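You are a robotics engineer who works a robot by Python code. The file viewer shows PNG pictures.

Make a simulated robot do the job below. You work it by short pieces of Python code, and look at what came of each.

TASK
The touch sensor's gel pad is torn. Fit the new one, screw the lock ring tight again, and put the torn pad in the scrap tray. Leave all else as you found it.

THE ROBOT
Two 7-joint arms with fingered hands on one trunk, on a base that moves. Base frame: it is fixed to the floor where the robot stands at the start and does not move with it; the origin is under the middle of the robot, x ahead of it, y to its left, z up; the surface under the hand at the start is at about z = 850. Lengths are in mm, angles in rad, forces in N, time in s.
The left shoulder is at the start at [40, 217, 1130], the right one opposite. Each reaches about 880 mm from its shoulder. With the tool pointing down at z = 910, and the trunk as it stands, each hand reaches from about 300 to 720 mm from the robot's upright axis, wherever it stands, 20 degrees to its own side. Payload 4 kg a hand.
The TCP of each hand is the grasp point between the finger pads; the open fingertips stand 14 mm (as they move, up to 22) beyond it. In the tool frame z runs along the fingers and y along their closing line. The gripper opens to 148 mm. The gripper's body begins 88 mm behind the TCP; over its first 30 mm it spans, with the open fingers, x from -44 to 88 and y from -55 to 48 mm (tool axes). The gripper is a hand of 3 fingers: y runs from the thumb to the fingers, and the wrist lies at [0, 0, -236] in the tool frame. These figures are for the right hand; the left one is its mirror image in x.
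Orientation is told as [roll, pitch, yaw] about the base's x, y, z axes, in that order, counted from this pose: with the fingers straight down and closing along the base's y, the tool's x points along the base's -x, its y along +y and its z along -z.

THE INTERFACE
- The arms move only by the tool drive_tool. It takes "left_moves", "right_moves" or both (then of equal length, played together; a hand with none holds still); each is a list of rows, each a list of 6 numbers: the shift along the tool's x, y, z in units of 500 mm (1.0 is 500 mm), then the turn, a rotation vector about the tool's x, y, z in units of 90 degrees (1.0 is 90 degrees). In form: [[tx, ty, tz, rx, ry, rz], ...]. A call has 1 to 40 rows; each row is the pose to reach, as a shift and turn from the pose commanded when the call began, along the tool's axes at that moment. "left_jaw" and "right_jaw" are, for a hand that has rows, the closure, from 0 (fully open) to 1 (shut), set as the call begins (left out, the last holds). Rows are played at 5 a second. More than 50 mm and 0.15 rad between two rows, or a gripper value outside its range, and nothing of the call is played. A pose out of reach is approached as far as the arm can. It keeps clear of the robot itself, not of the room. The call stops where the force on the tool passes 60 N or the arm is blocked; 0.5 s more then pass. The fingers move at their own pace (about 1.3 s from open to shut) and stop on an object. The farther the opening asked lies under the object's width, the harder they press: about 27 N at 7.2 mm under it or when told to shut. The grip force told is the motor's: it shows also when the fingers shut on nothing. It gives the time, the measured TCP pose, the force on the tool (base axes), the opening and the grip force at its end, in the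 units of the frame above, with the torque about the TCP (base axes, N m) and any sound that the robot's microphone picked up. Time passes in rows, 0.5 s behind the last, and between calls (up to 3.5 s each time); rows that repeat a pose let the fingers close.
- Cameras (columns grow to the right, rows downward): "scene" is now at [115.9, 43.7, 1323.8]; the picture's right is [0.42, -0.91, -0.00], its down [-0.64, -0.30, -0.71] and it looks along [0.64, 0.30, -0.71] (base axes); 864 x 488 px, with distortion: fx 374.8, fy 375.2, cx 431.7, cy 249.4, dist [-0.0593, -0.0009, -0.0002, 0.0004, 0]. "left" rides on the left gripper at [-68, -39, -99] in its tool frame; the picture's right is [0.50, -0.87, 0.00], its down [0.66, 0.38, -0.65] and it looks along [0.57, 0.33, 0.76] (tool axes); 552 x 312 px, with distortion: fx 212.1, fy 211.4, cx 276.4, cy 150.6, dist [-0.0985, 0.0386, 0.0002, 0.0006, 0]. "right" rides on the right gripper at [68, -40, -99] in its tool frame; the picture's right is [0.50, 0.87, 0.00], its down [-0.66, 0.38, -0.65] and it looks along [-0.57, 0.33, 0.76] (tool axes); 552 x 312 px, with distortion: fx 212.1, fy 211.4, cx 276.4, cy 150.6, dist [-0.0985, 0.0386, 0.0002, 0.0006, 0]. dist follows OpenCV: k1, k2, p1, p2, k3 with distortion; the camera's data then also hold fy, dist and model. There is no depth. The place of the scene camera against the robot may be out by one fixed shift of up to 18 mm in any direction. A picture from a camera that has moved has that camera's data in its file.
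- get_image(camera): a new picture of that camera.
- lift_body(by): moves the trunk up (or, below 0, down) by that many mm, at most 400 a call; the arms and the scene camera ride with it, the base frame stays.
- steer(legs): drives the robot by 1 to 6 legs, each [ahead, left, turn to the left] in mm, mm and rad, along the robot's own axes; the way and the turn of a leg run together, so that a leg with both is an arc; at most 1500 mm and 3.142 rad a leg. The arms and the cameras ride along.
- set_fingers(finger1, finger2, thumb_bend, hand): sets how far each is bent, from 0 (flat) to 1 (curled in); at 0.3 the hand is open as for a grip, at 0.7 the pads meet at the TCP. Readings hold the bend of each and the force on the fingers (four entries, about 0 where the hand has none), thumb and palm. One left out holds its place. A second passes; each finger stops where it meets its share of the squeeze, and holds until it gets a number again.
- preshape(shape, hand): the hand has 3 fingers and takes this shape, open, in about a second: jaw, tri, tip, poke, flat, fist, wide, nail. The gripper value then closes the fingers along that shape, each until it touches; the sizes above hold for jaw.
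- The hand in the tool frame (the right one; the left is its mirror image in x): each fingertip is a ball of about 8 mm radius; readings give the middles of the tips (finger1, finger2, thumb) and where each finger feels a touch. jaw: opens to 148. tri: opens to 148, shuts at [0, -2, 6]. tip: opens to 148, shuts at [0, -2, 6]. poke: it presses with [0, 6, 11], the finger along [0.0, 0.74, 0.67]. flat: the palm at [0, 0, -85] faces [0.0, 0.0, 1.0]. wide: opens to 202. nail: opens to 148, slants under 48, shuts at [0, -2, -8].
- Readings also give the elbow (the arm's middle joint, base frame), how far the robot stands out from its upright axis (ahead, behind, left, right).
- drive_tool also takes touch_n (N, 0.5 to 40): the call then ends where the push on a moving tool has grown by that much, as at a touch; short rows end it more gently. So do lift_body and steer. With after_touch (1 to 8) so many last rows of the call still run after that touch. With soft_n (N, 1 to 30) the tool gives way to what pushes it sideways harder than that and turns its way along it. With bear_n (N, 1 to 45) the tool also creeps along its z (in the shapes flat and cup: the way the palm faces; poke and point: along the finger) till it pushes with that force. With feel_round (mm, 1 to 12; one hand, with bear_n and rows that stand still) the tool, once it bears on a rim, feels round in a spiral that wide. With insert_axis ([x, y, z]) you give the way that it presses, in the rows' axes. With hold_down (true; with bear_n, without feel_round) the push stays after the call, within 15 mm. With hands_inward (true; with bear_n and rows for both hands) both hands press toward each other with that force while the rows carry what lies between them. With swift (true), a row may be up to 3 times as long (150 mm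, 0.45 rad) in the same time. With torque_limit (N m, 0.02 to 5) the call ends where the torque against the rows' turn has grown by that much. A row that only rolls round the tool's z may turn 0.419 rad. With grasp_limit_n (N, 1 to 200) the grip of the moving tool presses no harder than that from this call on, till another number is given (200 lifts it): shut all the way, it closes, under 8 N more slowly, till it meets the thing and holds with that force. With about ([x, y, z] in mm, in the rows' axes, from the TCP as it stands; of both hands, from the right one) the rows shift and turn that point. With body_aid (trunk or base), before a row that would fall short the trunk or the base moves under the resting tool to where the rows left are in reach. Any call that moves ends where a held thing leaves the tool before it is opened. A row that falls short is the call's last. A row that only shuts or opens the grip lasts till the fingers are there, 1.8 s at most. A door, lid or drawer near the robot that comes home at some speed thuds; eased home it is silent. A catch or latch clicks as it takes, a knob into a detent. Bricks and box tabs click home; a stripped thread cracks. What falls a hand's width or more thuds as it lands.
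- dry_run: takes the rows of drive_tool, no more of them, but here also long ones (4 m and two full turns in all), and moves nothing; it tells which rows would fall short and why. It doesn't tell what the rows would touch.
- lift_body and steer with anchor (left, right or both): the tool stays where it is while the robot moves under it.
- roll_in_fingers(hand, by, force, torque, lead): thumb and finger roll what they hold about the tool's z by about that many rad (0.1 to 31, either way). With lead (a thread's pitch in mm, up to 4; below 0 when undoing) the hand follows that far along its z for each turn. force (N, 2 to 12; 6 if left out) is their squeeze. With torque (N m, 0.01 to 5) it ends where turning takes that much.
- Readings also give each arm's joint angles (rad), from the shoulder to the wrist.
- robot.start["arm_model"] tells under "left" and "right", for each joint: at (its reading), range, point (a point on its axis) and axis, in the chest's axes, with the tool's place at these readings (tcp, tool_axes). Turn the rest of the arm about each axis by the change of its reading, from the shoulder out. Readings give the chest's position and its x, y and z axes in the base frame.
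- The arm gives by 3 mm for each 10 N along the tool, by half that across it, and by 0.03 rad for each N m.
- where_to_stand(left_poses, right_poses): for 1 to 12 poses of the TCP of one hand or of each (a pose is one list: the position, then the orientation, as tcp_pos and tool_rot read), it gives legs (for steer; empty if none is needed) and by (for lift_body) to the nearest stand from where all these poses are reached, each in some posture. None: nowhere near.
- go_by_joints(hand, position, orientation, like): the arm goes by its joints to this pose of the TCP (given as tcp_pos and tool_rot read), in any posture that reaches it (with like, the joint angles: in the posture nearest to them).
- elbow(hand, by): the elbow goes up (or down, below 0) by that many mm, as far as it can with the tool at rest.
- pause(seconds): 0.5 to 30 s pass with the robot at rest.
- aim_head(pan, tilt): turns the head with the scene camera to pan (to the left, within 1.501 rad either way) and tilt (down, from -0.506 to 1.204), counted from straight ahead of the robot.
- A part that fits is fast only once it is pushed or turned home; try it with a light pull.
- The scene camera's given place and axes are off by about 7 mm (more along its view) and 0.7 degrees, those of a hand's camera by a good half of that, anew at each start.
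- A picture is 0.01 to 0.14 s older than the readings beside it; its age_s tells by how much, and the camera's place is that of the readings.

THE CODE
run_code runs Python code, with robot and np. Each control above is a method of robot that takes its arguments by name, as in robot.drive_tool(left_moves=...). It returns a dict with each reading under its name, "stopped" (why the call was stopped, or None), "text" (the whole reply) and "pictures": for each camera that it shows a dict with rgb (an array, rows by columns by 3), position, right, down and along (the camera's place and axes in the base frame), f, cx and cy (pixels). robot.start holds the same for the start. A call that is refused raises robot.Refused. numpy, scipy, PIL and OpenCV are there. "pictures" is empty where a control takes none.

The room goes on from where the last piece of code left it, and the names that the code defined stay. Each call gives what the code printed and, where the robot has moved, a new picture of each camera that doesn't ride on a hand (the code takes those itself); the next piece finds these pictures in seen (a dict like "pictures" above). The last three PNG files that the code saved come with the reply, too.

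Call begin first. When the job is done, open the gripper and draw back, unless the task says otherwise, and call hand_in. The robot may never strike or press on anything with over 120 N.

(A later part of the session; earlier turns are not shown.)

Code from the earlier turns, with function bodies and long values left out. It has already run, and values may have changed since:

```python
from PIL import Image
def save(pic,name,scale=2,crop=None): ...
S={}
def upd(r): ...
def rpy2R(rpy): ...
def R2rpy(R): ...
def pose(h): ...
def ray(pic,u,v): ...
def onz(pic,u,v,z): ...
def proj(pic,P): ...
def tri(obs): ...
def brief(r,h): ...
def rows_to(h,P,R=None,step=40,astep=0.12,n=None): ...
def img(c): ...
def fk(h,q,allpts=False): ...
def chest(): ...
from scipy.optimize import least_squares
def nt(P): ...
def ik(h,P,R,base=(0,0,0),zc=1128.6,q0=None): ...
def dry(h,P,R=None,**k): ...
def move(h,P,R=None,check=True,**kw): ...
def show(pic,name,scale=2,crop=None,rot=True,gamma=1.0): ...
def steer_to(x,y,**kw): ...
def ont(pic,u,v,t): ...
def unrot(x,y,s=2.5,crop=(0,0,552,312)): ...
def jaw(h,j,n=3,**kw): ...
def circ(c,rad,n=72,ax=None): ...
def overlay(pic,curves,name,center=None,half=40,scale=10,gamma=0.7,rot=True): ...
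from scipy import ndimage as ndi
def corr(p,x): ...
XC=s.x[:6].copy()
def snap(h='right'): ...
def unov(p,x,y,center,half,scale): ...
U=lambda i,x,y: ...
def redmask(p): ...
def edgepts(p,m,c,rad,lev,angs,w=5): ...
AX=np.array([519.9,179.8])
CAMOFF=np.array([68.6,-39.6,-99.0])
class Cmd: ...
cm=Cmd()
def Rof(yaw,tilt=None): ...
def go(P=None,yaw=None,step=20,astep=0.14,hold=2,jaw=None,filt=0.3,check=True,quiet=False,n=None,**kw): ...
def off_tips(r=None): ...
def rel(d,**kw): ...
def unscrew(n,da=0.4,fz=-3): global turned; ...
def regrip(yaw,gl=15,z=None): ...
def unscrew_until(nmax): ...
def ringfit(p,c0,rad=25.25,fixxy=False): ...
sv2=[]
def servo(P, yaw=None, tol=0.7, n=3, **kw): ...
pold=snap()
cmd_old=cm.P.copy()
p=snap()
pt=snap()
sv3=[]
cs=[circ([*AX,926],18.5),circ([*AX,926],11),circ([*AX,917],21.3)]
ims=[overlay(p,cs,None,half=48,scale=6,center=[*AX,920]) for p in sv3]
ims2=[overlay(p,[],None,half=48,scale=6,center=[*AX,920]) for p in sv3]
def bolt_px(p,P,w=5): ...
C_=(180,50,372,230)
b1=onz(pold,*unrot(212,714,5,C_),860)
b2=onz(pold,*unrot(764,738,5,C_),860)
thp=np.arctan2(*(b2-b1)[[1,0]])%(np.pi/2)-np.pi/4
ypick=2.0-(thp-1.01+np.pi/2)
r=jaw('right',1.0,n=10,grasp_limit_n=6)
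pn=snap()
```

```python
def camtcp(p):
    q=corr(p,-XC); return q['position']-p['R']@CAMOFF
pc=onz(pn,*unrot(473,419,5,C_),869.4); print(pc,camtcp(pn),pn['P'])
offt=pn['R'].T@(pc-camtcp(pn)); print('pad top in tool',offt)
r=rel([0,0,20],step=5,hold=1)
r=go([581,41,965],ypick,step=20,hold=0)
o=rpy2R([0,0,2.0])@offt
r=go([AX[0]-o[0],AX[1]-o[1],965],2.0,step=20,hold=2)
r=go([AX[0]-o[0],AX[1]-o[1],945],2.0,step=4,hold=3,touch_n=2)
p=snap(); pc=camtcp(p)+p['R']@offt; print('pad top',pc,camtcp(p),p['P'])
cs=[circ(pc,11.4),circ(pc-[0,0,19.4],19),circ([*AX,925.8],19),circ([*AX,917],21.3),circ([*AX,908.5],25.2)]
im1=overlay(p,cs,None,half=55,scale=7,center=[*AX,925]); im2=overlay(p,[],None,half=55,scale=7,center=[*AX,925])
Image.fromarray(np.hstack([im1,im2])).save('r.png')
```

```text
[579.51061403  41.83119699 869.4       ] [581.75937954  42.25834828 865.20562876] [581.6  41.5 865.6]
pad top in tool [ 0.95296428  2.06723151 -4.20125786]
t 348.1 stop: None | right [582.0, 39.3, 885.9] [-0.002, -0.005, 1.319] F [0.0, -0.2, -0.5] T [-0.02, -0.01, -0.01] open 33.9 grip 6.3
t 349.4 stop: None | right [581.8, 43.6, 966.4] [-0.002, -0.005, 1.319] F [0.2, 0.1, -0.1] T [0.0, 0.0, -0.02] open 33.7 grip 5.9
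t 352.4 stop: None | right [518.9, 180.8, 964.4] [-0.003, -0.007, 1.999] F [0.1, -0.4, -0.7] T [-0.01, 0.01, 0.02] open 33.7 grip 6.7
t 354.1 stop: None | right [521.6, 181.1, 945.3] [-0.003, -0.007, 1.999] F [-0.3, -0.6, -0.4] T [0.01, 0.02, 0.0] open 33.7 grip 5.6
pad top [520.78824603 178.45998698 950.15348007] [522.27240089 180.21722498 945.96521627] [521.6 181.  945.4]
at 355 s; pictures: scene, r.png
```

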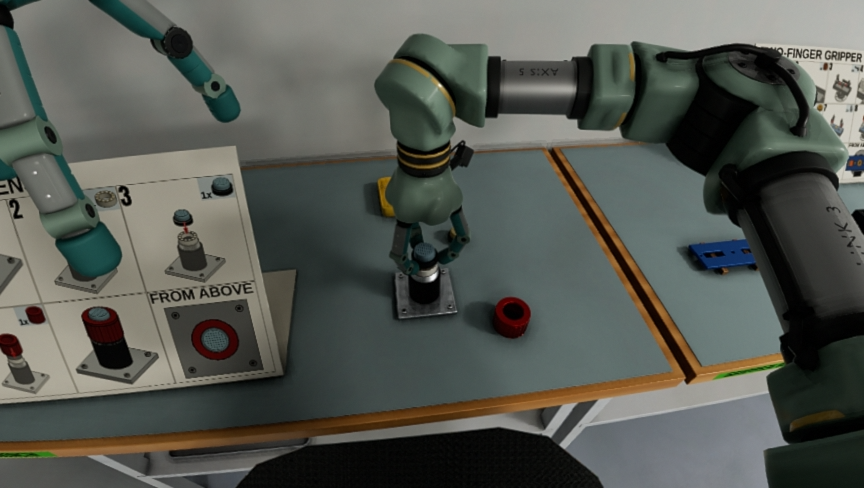

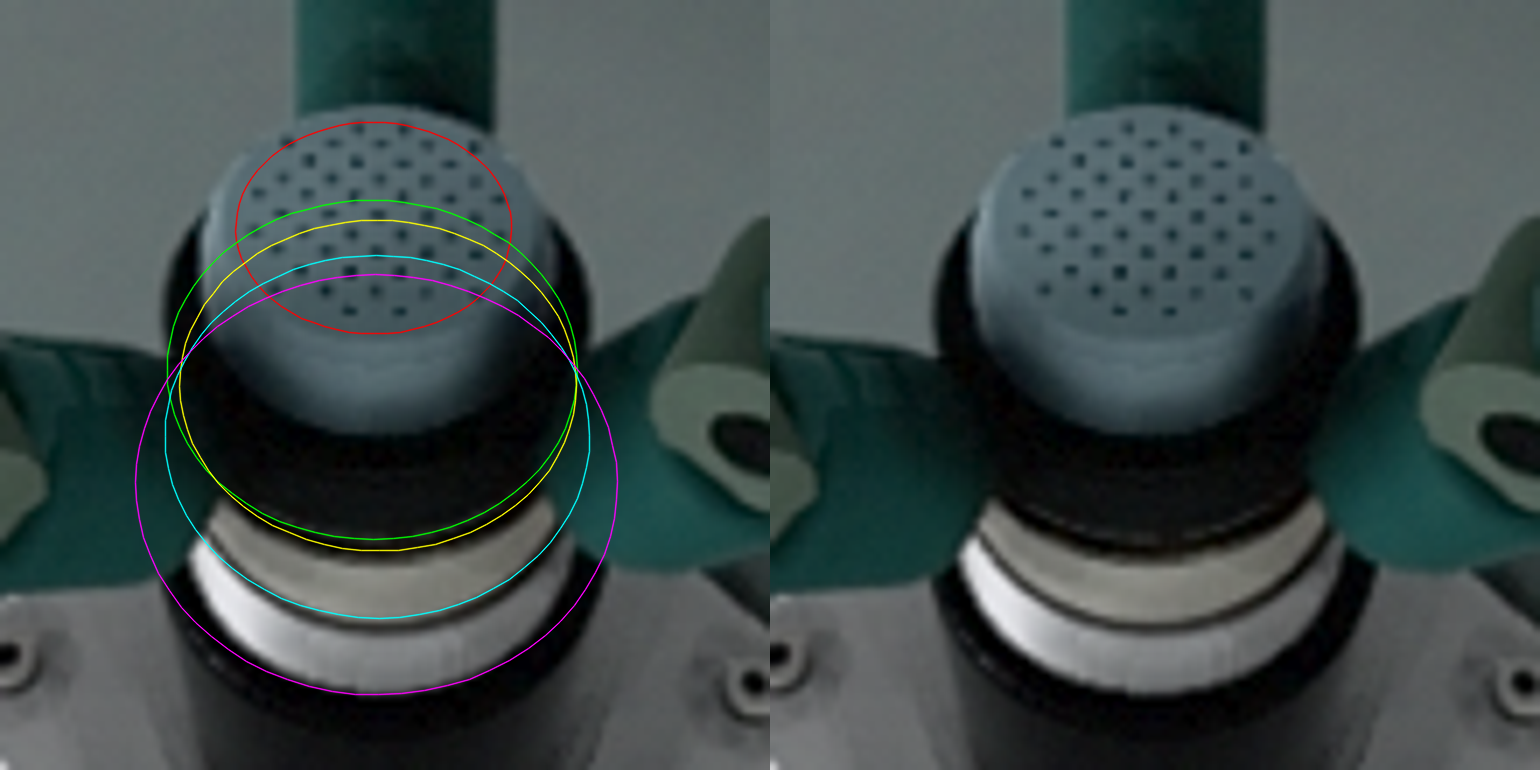

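```python
r=rel([-0.4,1.0,-2],step=1,hold=2,touch_n=1.5)
r=rel([0,0,-8],step=0.7,hold=0,touch_n=1.5)
p=snap(); print(S['right_mean force'],camtcp(p)+p['R']@offt)
def crop(p,c=C_,scale=5,gamma=0.6):
    a=(255*(p['rgb']/255.)**gamma).astype(np.uint8); im=Image.fromarray(a).crop(c); return np.array(im.resize((im.width*scale,im.height*scale),Image.BICUBIC).rotate(180))
c2=(210,65,340,175)
Image.fromarray(np.hstack([crop(pold,c2,6),crop(p,c2,6)])).save('r.png')
```

```text
t 355.8 stop: None | right [521.8, 182.7, 944.4] [-0.003, -0.007, 1.999] F [0.0, -0.5, -0.2] T [0.02, -0.01, -0.04] open 33.6 grip 5.8
t 358.0 stop: stopped in row 8 (right hand): the force on the tool changed by as much as was asked; the commanded pose now lies on the row's line, as far along as the tool got | right [522.2, 180.9, 940.6] [-0.003, -0.007, 1.999] F [0.0, 0.2, 2.2] T [0.01, -0.02, -0.01] open 33.6 grip 6.1
[-0.24, 0.18, 1.17] [520.38824537 178.7599864  944.75348044]
at 358 s; pictures: scene, r.png
```

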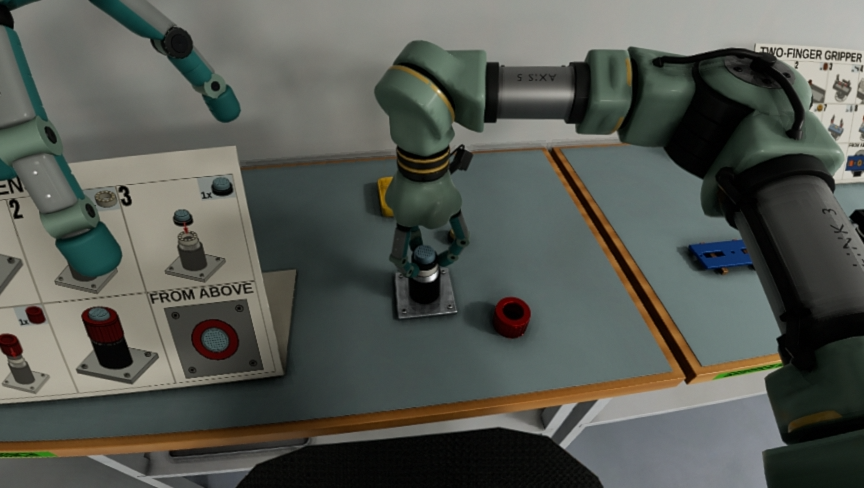

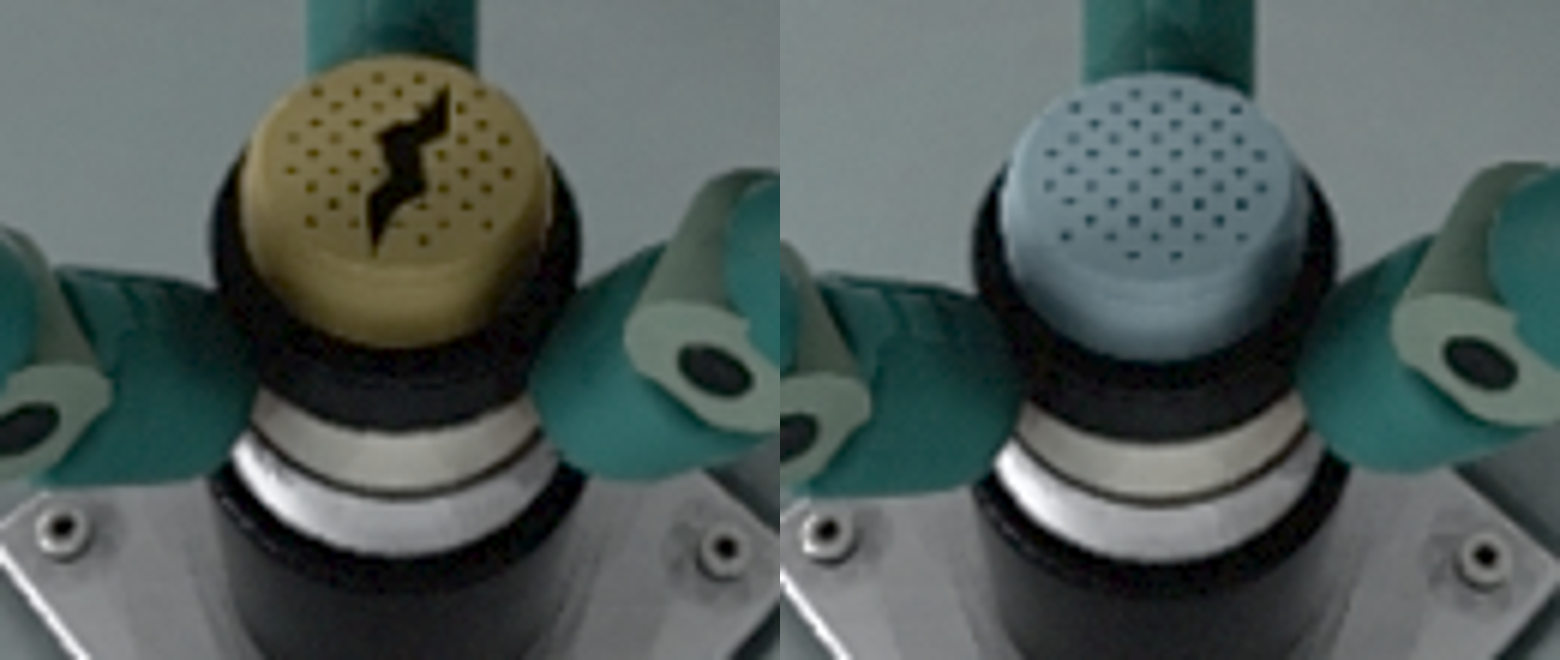

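```python
r=jaw('right',0.6,n=6)
r=rel([0,0,15],step=5,hold=0)
sv4=[]
for yaw in (3.6,2.0,0.4):
    d=np.array([np.cos(yaw+0.52),np.sin(yaw+0.52)])
    r=go([*(AX-d*12),968],yaw,hold=3); sv4.append(snap())
ims=[overlay(p,[],None,half=48,scale=6,center=[*AX,925]) for p in sv2]
ims2=[overlay(p,[],None,half=48,scale=6,center=[*AX,925]) for p in sv4]
Image.fromarray(np.vstack([np.hstack(ims),np.hstack(ims2)])).save('r.png')
```

```text
0.6 open 59.7 grip 0.0 [[32.4, 19.3, 6.7], [-31.7, 18.5, 6.2], [-0.1, -37.6, 6.4]] [0.54, 0.54, 0.54] [0.1, 0.0, 0.0, 0.0, 0.0, 0.0] None
t 361.9 stop: None | right [521.4, 181.5, 954.0] [-0.003, -0.007, 1.999] F [-0.3, 0.5, 0.3] T [0.01, 0.0, 0.0] open 59.7 grip 0.0
t 364.9 stop: None | right [527.1, 189.8, 967.4] [0.001, 0.007, -2.682] F [0.6, -1.0, 0.4] T [0.03, -0.01, 0.01] open 59.7 grip 0.1
t 368.5 stop: None | right [529.4, 172.5, 968.0] [-0.003, -0.005, 2.0] F [-0.2, 0.0, 0.3] T [-0.01, 0.0, 0.02] open 59.7 grip 0.0
t 372.1 stop: None | right [512.3, 168.7, 966.9] [0.004, -0.004, 0.401] F [0.4, 0.7, 0.2] T [-0.03, 0.01, -0.01] open 59.7 grip 0.2
at 373 s; pictures: scene, r.png
```

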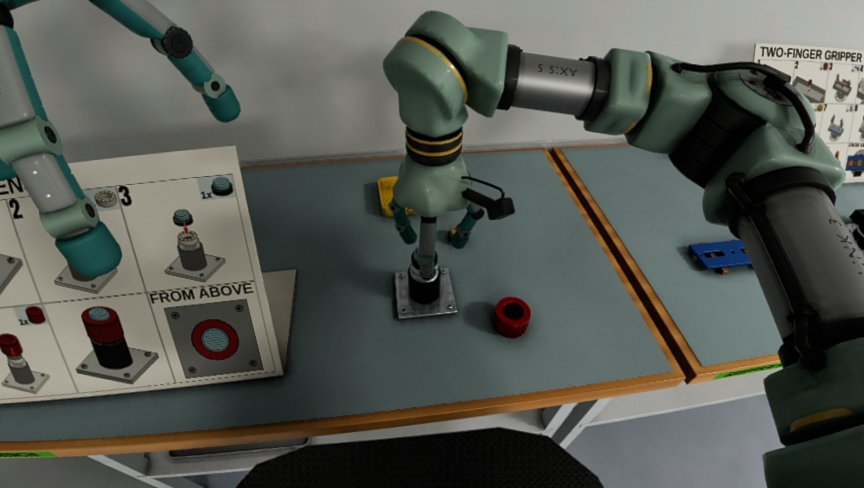

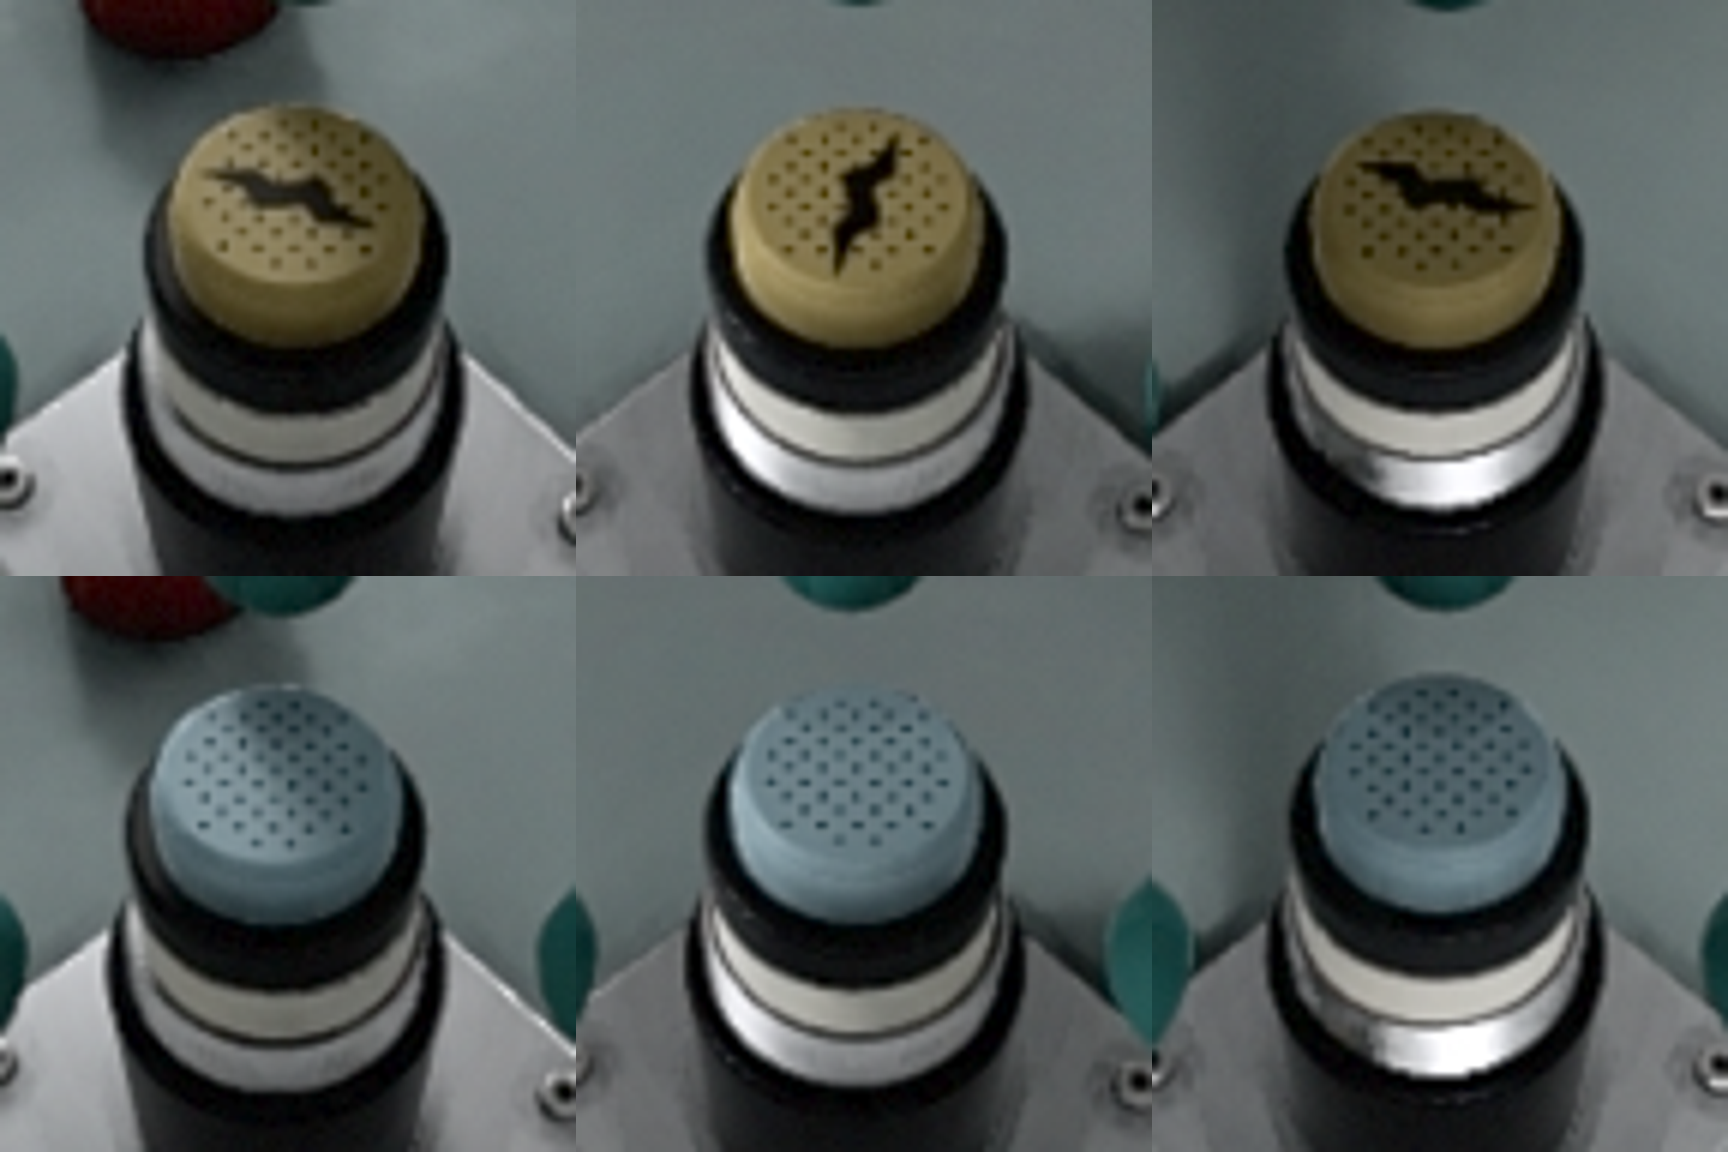

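```python
r=go([*AX,985],2.0,hold=0,jaw=0.52)
r=go([467.2,49.6,985],2.0,hold=0)
r=go([467.2,49.6,900],2.0,hold=3)
p=snap(); c,_=ringfit(p,[466.4,49.3,879.3]); print(c,_,camtcp(p),p['P'])
r=go([c[0],c[1],870.5],2.0,step=5,hold=3,touch_n=3)
p=snap(); c,_=ringfit(p,[466.4,49.3,879.3]); print(c,_,camtcp(p),p['P'])
e=c[:2]-camtcp(p)[:2]
if np.linalg.norm(e)>1.0: r=rel([e[0],e[1],0],hold=3)
r=jaw('right',1.0,n=10,grasp_limit_n=12); print(off_tips(),r['right_touch'],r['right_mean force'],r['right_tcp_pos'])
p=snap(); c,_=ringfit(p,[466.4,49.3,879.3]); print(c,_,camtcp(p),p['P'])
show(p,'r.png',5,(180,50,372,230),gamma=0.7)
```

```text
t 375.5 stop: None | right [521.0, 177.6, 985.6] [-0.001, 0.001, 2.005] F [1.1, 0.3, -0.6] T [-0.02, -0.05, -0.01] open 70.9 grip 0.1
t 377.6 stop: None | right [467.3, 48.1, 983.4] [-0.002, -0.002, 2.004] F [0.3, 0.8, 0.8] T [0.02, 0.03, -0.01] open 71.0 grip 0.1
t 379.3 stop: None | right [466.8, 50.4, 898.3] [-0.002, 0.0, 2.004] F [0.5, -0.6, -0.4] T [-0.01, -0.01, 0.0] open 71.0 grip 0.1
[483.23  35.37 906.03] 1.0 [466.35710157  50.40393474 899.15933319] [466.7  50.4 898.2]
t 383.0 stop: None | right [483.9, 36.6, 869.8] [-0.002, -0.002, 2.004] F [0.0, 0.4, 0.0] T [-0.02, -0.03, 0.0] open 71.1 grip 0.0
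[478.64  41.77 889.53] 1.11 [483.15710109  36.10393383 871.15933423] [483.   36.2 870.2]
t 384.3 stop: None | right [479.0, 42.0, 870.0] [-0.002, 0.0, 2.004] F [-0.6, 0.7, 0.7] T [-0.02, 0.01, -0.02] open 71.1 grip 0.1
1.0 open 0.1 grip 13.0 [[4.8, 3.6, 6.9], [-5.2, 4.1, 5.3], [-0.4, -5.1, 6.3]] [0.7, 0.7, 0.7] [0.0, 0.1, 0.1, 0.1, 0.0, 0.1] None
Traceback (most recent call last):
  File "code48", line 10, in <module>
    r=jaw('right',1.0,n=10,grasp_limit_n=12); print(off_tips(),r['right_touch'],r['right_mean force'],r['right_tcp_pos'])
                                                               ~^^^^^^^^^^^^^^^
KeyError: 'right_touch'
at 389 s; pictures: scene
```

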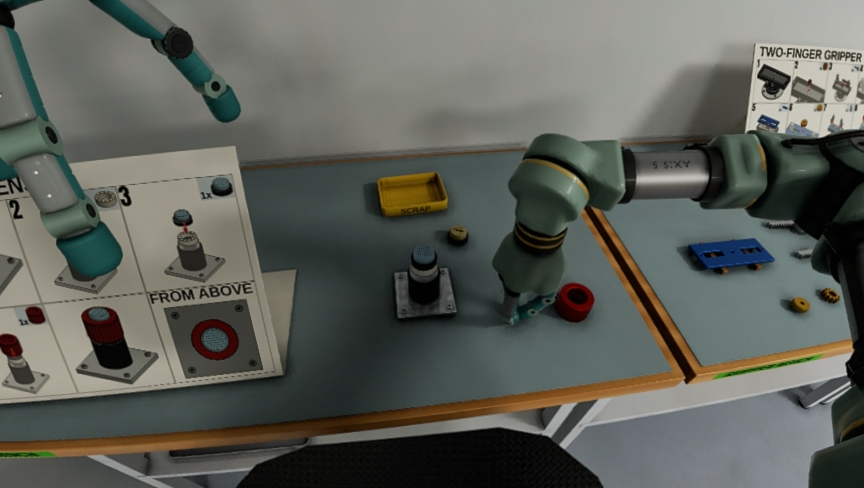

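```python
print(S['text'][-600:])
print([ (k,S[k]) for k in S if 'sound' in k or 'hear' in k])
s6=seen['scene']; print(onz(s6,576,296,880))
r=go([479,42,930],2.0,step=10,hold=0)
r=jaw('right',0.45,n=6)
g=onz(s6,576,296,880)
rv=[]
for yaw in (2.0,0.6):
    r=go([g[0],g[1],925],yaw,hold=3); rv.append(snap())
ims=[overlay(p,[],None,half=60,scale=6,center=[g[0],g[1],870]) for p in rv]
Image.fromarray(np.hstack(ims)).save('r.png')
```

```text
.7, 0.7, 0.7]
right_finger forces: [0.0, 0.1, 0.1, 0.1, 0.0, 0.1]
right_fingertips: [[4.8, 3.6, 6.9], [-5.2, 4.1, 5.3], [-0.4, -5.1, 6.3]]
right_joint angles: [1.646, 0.714, -1.758, 2.073, -2.112, 1.707, 0.51]
right_elbow: [416.7, -229.4, 1148.7]
right joints allow a turn about the tool's z of: [2.967, -3.665]
trunk travel left (down, up): [-303.0, 203.0]
robot x, y, heading: [34.1, 162.9, 0.103]
stands out: [512.0, 276.0, 481.0, 502.0]
chest position: [40.7, 168.0, 1131.9]
chest axes: [[0.9943, 0.1064, -0.0041], [-0.1064, 0.9943, 0.0001], [0.0041, 0.0003, 1.0]]
head pan, tilt: [-0.098, 0.799]
[]
[494.70716047 -42.21885748 880.        ]
t 390.9 stop: None | right [479.0, 39.4, 931.5] [-0.003, -0.003, 1.994] F [0.9, -0.3, 0.2] T [-0.02, 0.0, 0.02] open 0.1 grip 12.7
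0.45 open 81.3 grip 0.0 [[41.8, 23.5, 5.4], [-42.3, 24.6, 5.6], [-0.1, -49.1, 5.3]] [0.48, 0.48, 0.48] [0.1, 0.0, 0.0, 0.1, 0.1, 0.0] None
t 394.9 stop: None | right [494.3, -41.7, 923.9] [-0.001, -0.003, 1.994] F [-0.6, -0.1, 0.3] T [-0.04, 0.02, -0.02] open 81.3 grip 0.1
t 398.1 stop: None | right [495.6, -41.6, 924.5] [0.004, -0.002, 0.599] F [0.7, 0.1, 0.2] T [-0.03, -0.03, -0.04] open 81.3 grip 0.0
at 399 s; pictures: scene, r.png
```

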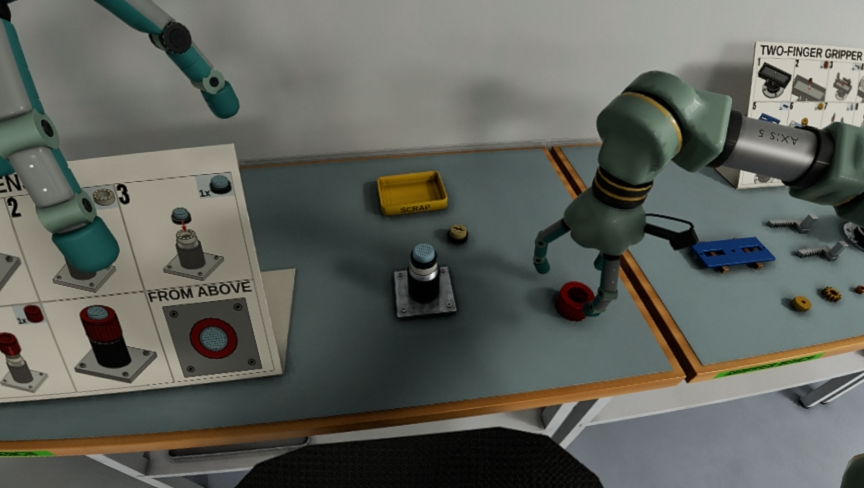

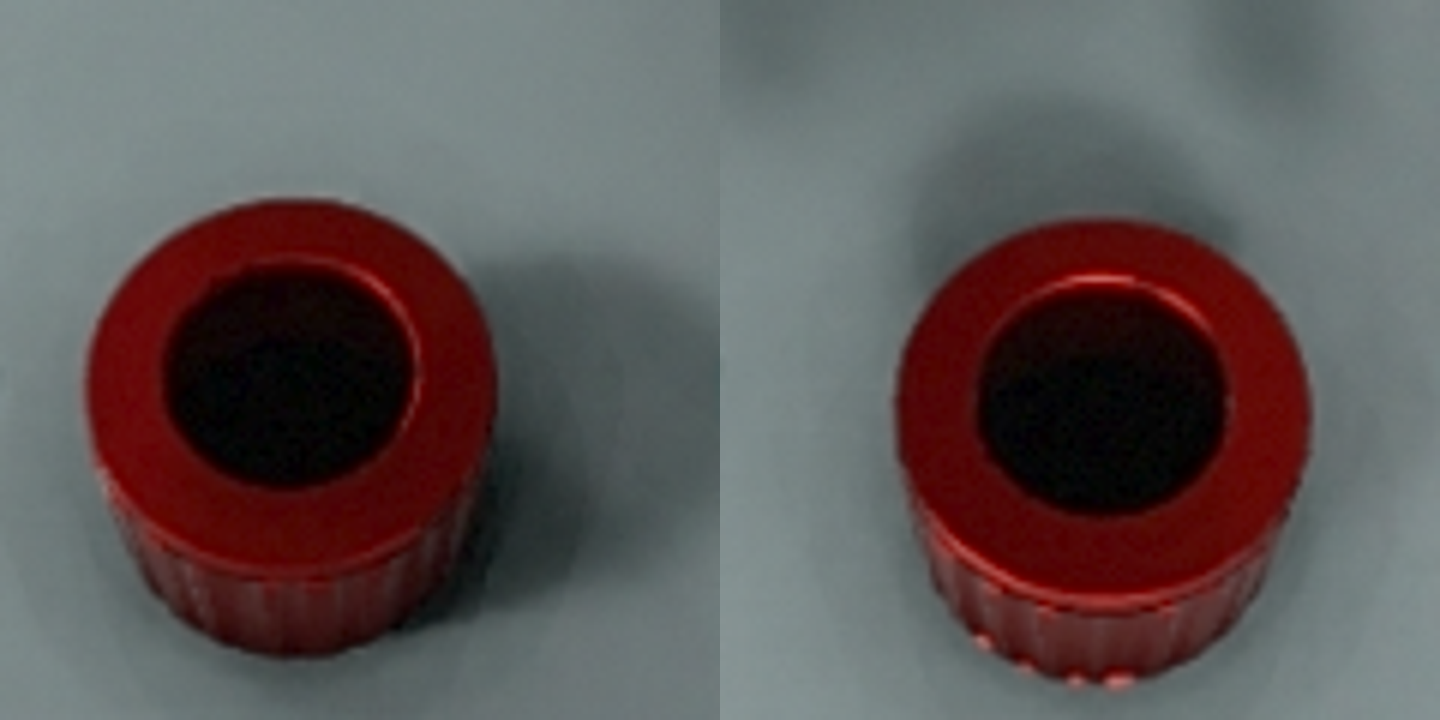

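```python
cs_=[onz(p,*unov(p,x,y,[g[0],g[1],870],60,6),879.8) for p,(x,y) in zip(rv,[(291,378),(1103-720,400)])]
print(cs_)
def ringfit2(ps,c0,rad=25.25,fixz=True):
    c=np.array(c0,float)
    for it in range(4):
        E=[]
        for p in ps:
            a0=np.arctan2(*(c-p['position'])[[1,0]]); a=p['rgb'].astype(float)
            m=(a[...,0]-a[...,1])/(a.sum(2)+15)
            E.append(edgepts(p,-a[...,1],c,rad,None,a0+np.r_[np.linspace(-1.5,-0.45,16),np.linspace(0.45,1.5,16)],3))
        f=lambda x:np.concatenate([[np.linalg.norm(onz(p,*e,c[2] if fixz else x[2])[:2]-x[:2])-rad for e in ee] for p,ee in zip(ps,E)])
        s_=least_squares(f,c[:2] if fixz else c,loss='soft_l1',f_scale=.3); c[:len(s_.x)]=s_.x
    return c.round(2),np.std(s_.fun).round(2)
c0=np.mean(cs_,0); c0[2]=879.3
RING,res=ringfit2(rv,c0); print(RING,res,[ringfit2([p],c0) for p in rv])
ims=[overlay(p,[circ(RING,25.25)],None,half=60,scale=6,center=[g[0],g[1],870]) for p in rv]
Image.fromarray(np.hstack(ims)).save('r.png')
```

```text
[array([496.80798318, -53.23710122, 879.8       ]), array([492.52542879, -53.83701878, 879.8       ])]
[493.84 -52.27 879.3 ] 0.61 [(array([495.48, -52.38, 879.3 ]), np.float64(0.07)), (array([493.03, -52.58, 879.3 ]), np.float64(0.08))]
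at 399 s; pictures: r.png
```

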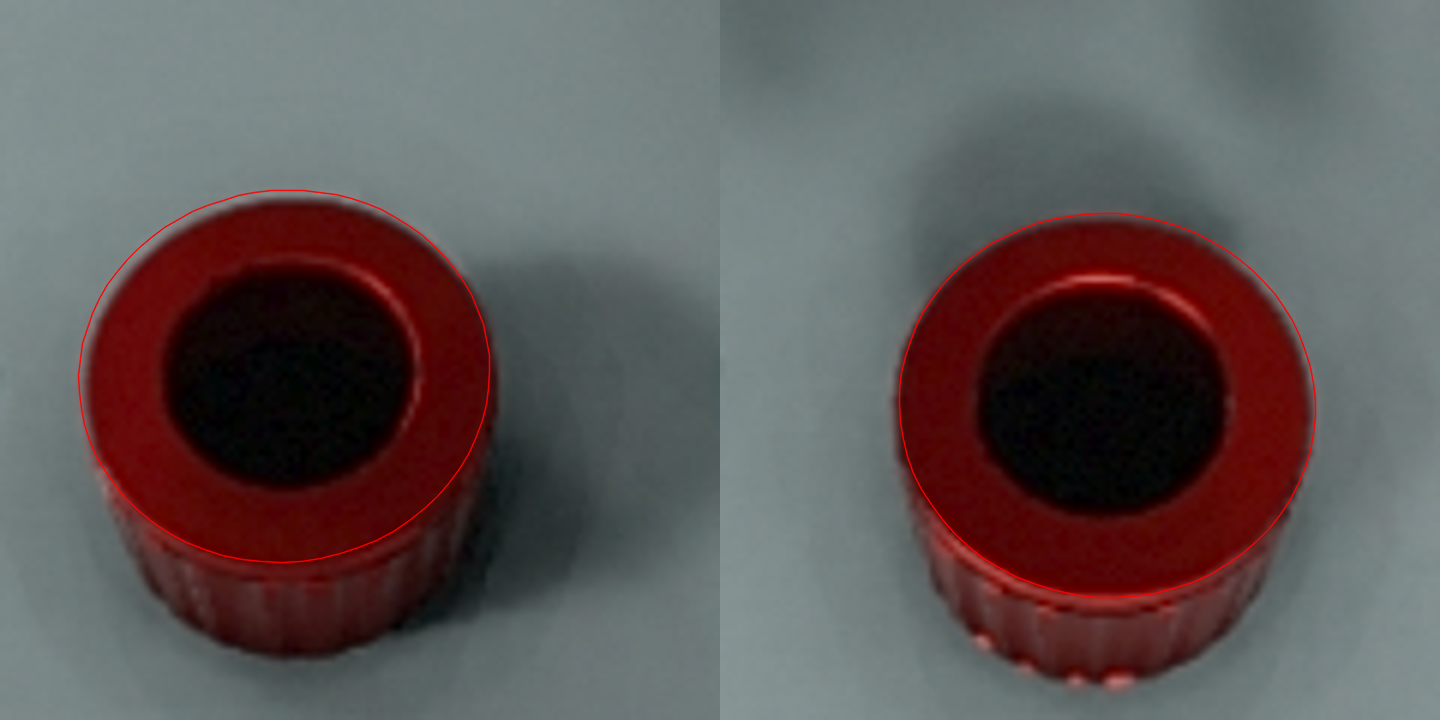

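```python
r=go([494,-52,900],1.2,hold=2)
r=go([494,-52,870.5],1.2,step=5,hold=3,touch_n=3)
p=snap(); c,res=ringfit2([p],[494,-52,879.3]); print(c,res,camtcp(p),p['P'])
overlay(p,[circ(c,25.25),circ([*camtcp(p)[:2],879.3],25.25)],'r.png',half=90,scale=5,center=[494,-52,870]);
```

```text
t 400.1 stop: None | right [493.7, -52.8, 898.0] [0.004, -0.003, 1.202] F [0.2, -0.1, 0.8] T [0.01, -0.02, -0.02] open 81.3 grip 0.0
t 402.1 stop: None | right [494.5, -50.9, 870.8] [0.004, -0.003, 1.2] F [0.2, -0.2, 0.4] T [0.03, 0.0, 0.02] open 81.3 grip 0.0
[494.31 -51.74 879.3 ] 0.11 [495.0880139  -50.79197243 870.66637844] [494.5 -50.9 870.9]
at 403 s; pictures: scene, r.png
```

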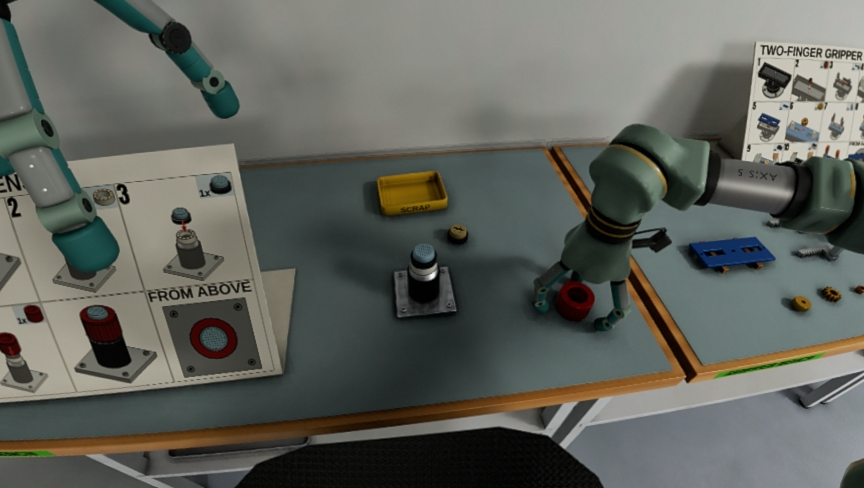

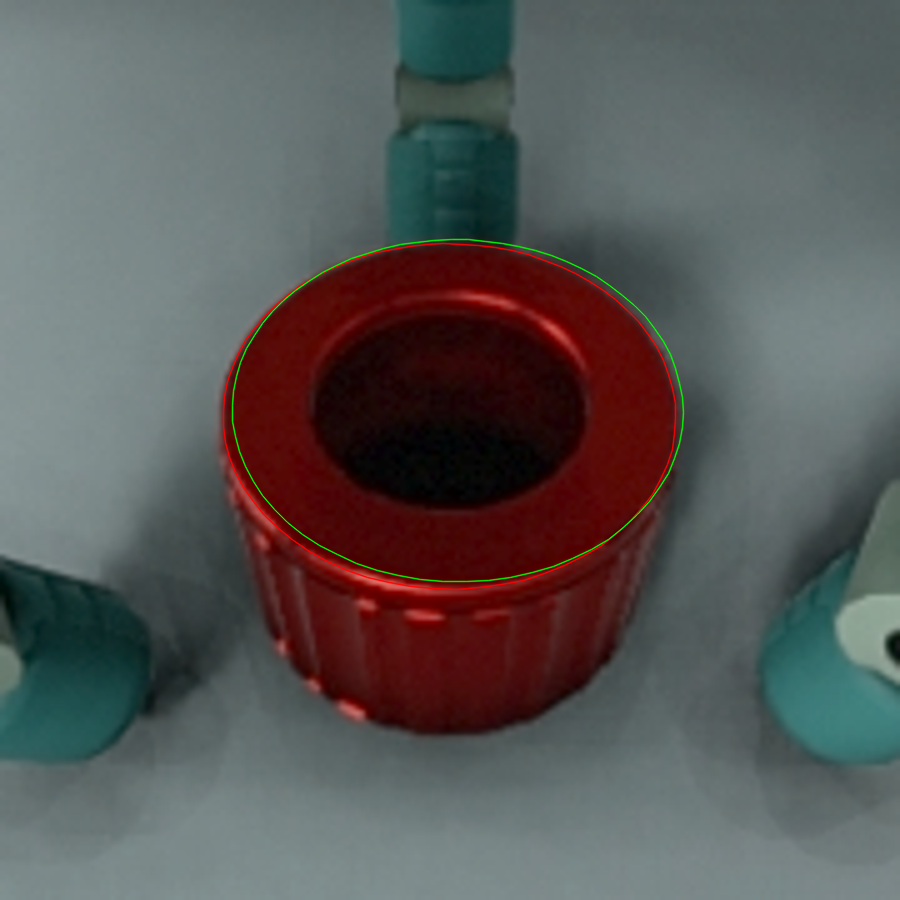

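```python
r=rel([-0.6,-0.9,0],hold=2)
r=jaw('right',0.62,n=4)
r=jaw('right',1.0,n=10,grasp_limit_n=12); print(off_tips(),r.get('right_touch'),r['right_mean force'],r['right_tcp_pos'])
assert 42<r['right_opening']<53
p=snap(); c,res=ringfit2([p],[494,-52,879.3]); print(c,res,camtcp(p),p['P'])
offr=p['R'].T@(c-camtcp(p)); print('ring top in tool',offr); pr0=p
r=rel([0,0,20],step=5,hold=0)
r=go([494,-40,995],2.0,hold=0)
r=go([*AX,995],3.5,hold=0)
r=go([*AX,995],5.0,hold=3)
p=snap(); c=camtcp(p)+p['R']@offr; print(c,ringfit2([p],c),S['right_joint angles'])
overlay(p,[circ(c,25.25),circ([*AX,917],21.3),circ([*AX,925.8],19)],'r.png',half=80,scale=6,center=[*AX,970]);
```

```text
t 403.3 stop: None | right [494.7, -51.6, 870.1] [0.004, -0.003, 1.2] F [0.7, 0.3, 0.6] T [-0.01, 0.01, 0.0] open 81.3 grip 0.0
0.62 open 56.6 grip 0.1 [[30.9, 17.6, 5.7], [-30.8, 17.8, 6.0], [-0.2, -37.4, 6.7]] [0.55, 0.55, 0.55] [0.0, 0.0, 0.0, 0.0, 0.0, 0.0] None
1.0 open 46.6 grip 12.5 [[28.1, 16.3, 6.8], [-26.6, 16.0, 5.1], [-0.7, -30.4, 5.9]] [0.57, 0.58, 0.58] [9.7, 9.8, 0.0, 0.1, 10.3, 0.1] None
[-1.14823928 -0.4511503 ] [[22.6, 12.8, 5.3], [-22.0, 12.4, 5.6], [0.6, -24.8, 6.4]] [-0.06, -0.06, 0.27] [494.8, -51.6, 869.9]
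[493.15 -51.04 879.3 ] 0.08 [494.08801058 -50.89197269 870.06638057] [494.8 -51.7 869.9]
ring top in tool [ 0.45015968  0.85755707 -9.2316551 ]
t 409.3 stop: None | right [494.0, -51.3, 891.5] [0.004, -0.003, 1.2] F [0.2, -0.2, -0.6] T [-0.02, -0.01, -0.03] open 46.5 grip 11.6
t 410.9 stop: None | right [493.6, -38.7, 998.4] [-0.001, -0.004, 1.996] F [-0.2, 0.2, -0.9] T [0.0, 0.01, 0.0] open 46.3 grip 12.0
t 414.3 stop: None | right [518.5, 181.6, 994.3] [-0.002, 0.004, -2.783] F [-0.5, 0.1, -0.2] T [0.01, -0.01, 0.03] open 46.3 grip 11.2
t 417.2 stop: None | right [521.3, 179.5, 997.1] [0.008, -0.003, -1.281] F [-0.7, 0.1, 0.6] T [0.01, -0.01, 0.0] open 46.3 grip 11.7
[ 522.64678077  180.43520598 1006.2041986 ] (array([ 522.54,  180.64, 1006.2 ]), np.float64(0.06)) [1.981, 0.297, -1.827, 1.655, -1.714, 1.698, -2.56]
at 418 s; pictures: scene, r.png
```

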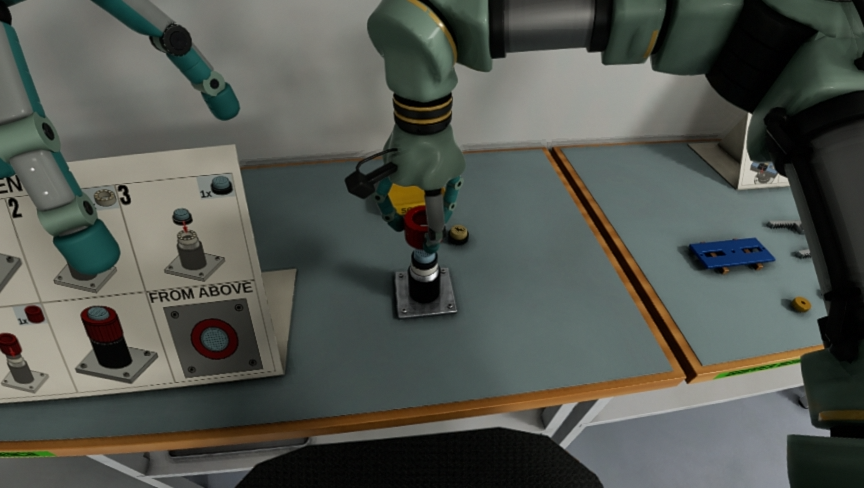

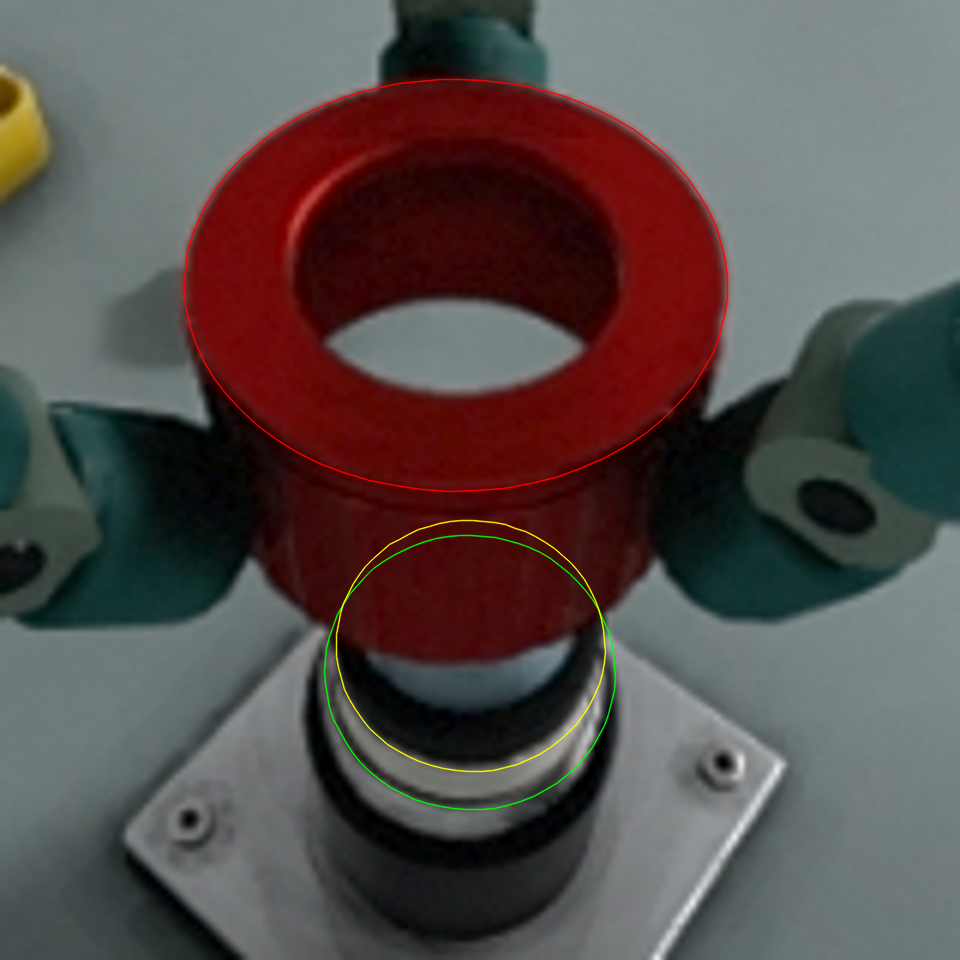

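```python
def neckpts(p,c,rad,z,span=1.0,w=3.0):
    a0=np.arctan2(*(p['position'][:2]-c[:2])[[1,0]]); g=np.log(p['rgb'].astype(float).mean(2)+25)
    return edgepts(p,g,[c[0],c[1],z],rad,None,a0+np.linspace(-span,span,31),w)
# calibrate the height of the neck's foot on earlier views
pics=sv2+sv3+sv4; z=907.5; rad=21.5; cxy=AX.copy()
for it in range(4):
    E=[neckpts(p,cxy,rad,z,w=2.5) for p in pics]
    f=lambda x:np.concatenate([[np.linalg.norm(onz(p,*e,x[2])[:2]-x[:2])-x[3] for e in ee] for p,ee in zip(pics,E)])
    s_=least_squares(f,[*cxy,z,rad],loss='soft_l1',f_scale=.3); cxy=s_.x[:2]; z,rad=s_.x[2:]; print(s_.x.round(2),np.std(s_.fun).round(2),[len(e) for e in E])
NZ,NR=z,rad
def neckfit(p,c=None,span=0.95):
    c=AX.copy() if c is None else np.array(c,float)
    for it in range(3):
        E=neckpts(p,c,NR,NZ,span,2.5)
        s_=least_squares(lambda x:[np.linalg.norm(onz(p,*e,NZ)[:2]-x)-NR for e in E],c,loss='soft_l1',f_scale=.2); c=s_.x
    return c.round(2),np.std(s_.fun).round(2),len(E)
for q in pics+[pold,p]: print(neckfit(q))
def look_ring(name='r.png'):
    p=snap(); c=camtcp(p)+p['R']@offr; c,res=ringfit2([p],c); n_,rs,k=neckfit(p)
    cb=c+p['R'][:,2]*30
    print('ring top',c,res,'bottom',cb.round(2),'neck',n_,rs,k,'offset',(cb[:2]-n_).round(2),'F',S['right_mean force'],S['right_tool_rot'])
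    overlay(p,[circ(c,25.25),circ([*n_,NZ],NR)],name,half=70,scale=6,center=[*AX,c[2]-20]); return cb[:2]-n_,rs,p
r=rel([-2.0,-0.3,-25],step=8,hold=3)
e,rs,p=look_ring()
```

```text
[520.32 179.67 904.03  21.75] 0.5 [22, 31, 31, 31, 31, 31, 15, 31, 31]
[520.42 179.91 901.39  21.24] 0.61 [31, 31, 31, 31, 31, 31, 31, 31, 31]
[520.44 179.92 901.33  21.22] 0.61 [31, 31, 31, 31, 31, 31, 31, 31, 31]
[520.44 179.92 901.33  21.22] 0.61 [31, 31, 31, 31, 31, 31, 31, 31, 31]
(array([519.14, 181.34]), np.float64(0.09), 31)
(array([520.13, 179.44]), np.float64(0.09), 31)
(array([520.55, 179.05]), np.float64(0.3), 31)
(array([520.19, 179.36]), np.float64(0.11), 31)
(array([520.93, 180.08]), np.float64(0.13), 31)
(array([520.74, 179.83]), np.float64(0.2), 31)
(array([520.89, 180.8 ]), np.float64(0.1), 31)
(array([519.52, 179.43]), np.float64(0.09), 31)
(array([520.84, 180.22]), np.float64(0.25), 31)
(array([520.15, 177.52]), np.float64(0.1), 31)
(array([521.25, 180.09]), np.float64(0.19), 31)
t 419.2 stop: None | right [518.8, 179.7, 970.6] [0.005, -0.001, -1.282] F [0.3, 0.2, -0.2] T [-0.01, 0.01, -0.01] open 45.9 grip 12.1
ring top [517.65 179.87 980.5 ] 0.71 bottom [517.8  179.88 950.5 ] neck [519.44 179.05] 0.23 31 offset [-1.64  0.83] F [-0.12, 0.17, -0.67] [0.005, -0.001, -1.282]
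at 420 s; pictures: scene, r.png
```

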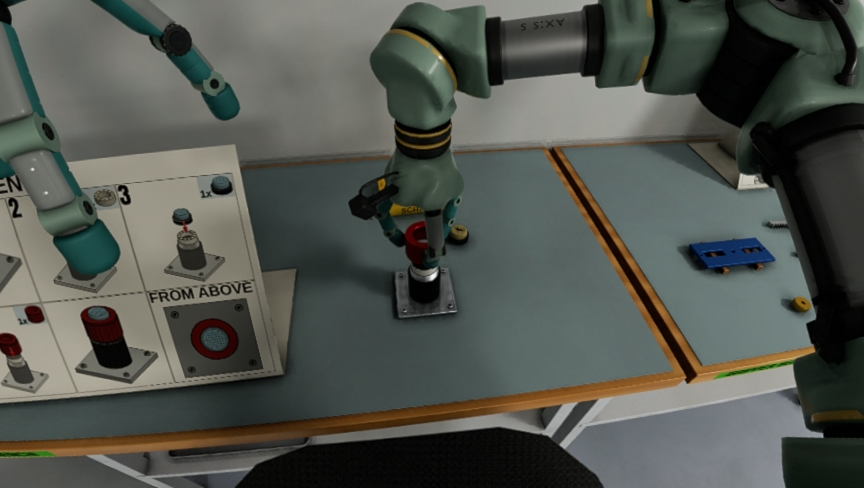

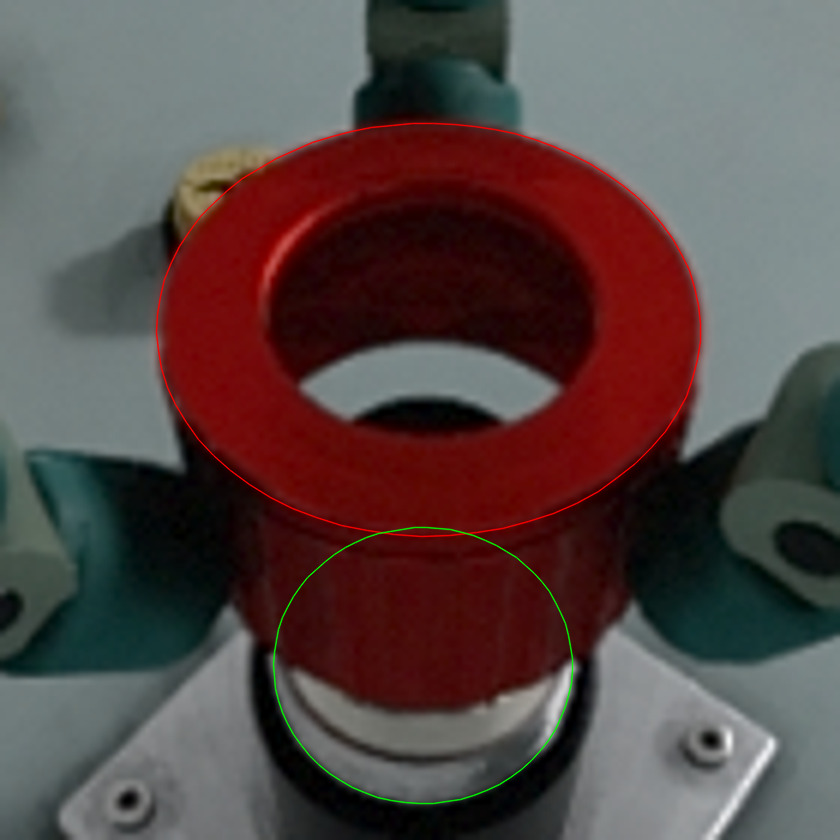

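```python
def look_ring(name='r.png'):
    p=snap(); c=camtcp(p)+p['R']@offr; c2,res=ringfit2([p],c); n_,rs,k=neckfit(p,span=0.85)
    cb=c+p['R'][:,2]*30
    print('ring top',c.round(2),c2,res,'neck',n_,rs,k,'offset',(cb[:2]-n_).round(2),'F',S['right_mean force'],S['right_tool_rot'])
    overlay(p,[circ(c,25.25),circ([*n_,NZ],NR)],name,half=70,scale=6,center=[*AX,c[2]-20]); return cb[:2]-n_,rs,p
print((camtcp(p)+p['R']@offr).round(2))
r=rel([1.0,-0.6,-11],step=2,hold=3,touch_n=1.5)
e,rs,p=look_ring()
```

```text
[517.75 179.64 980.5 ]
t 421.7 stop: None | right [519.4, 178.5, 960.7] [0.005, -0.001, -1.282] F [-0.5, -0.1, -0.5] T [0.03, 0.01, 0.02] open 45.9 grip 11.7
ring top [521.65 179.64 969.8 ] [521.25 179.75 969.8 ] 0.6 neck [521.12 180.07] 0.16 31 offset [ 0.68 -0.42] F [0.11, 0.3, -0.75] [0.005, -0.001, -1.282]
at 422 s; pictures: scene, r.png
```

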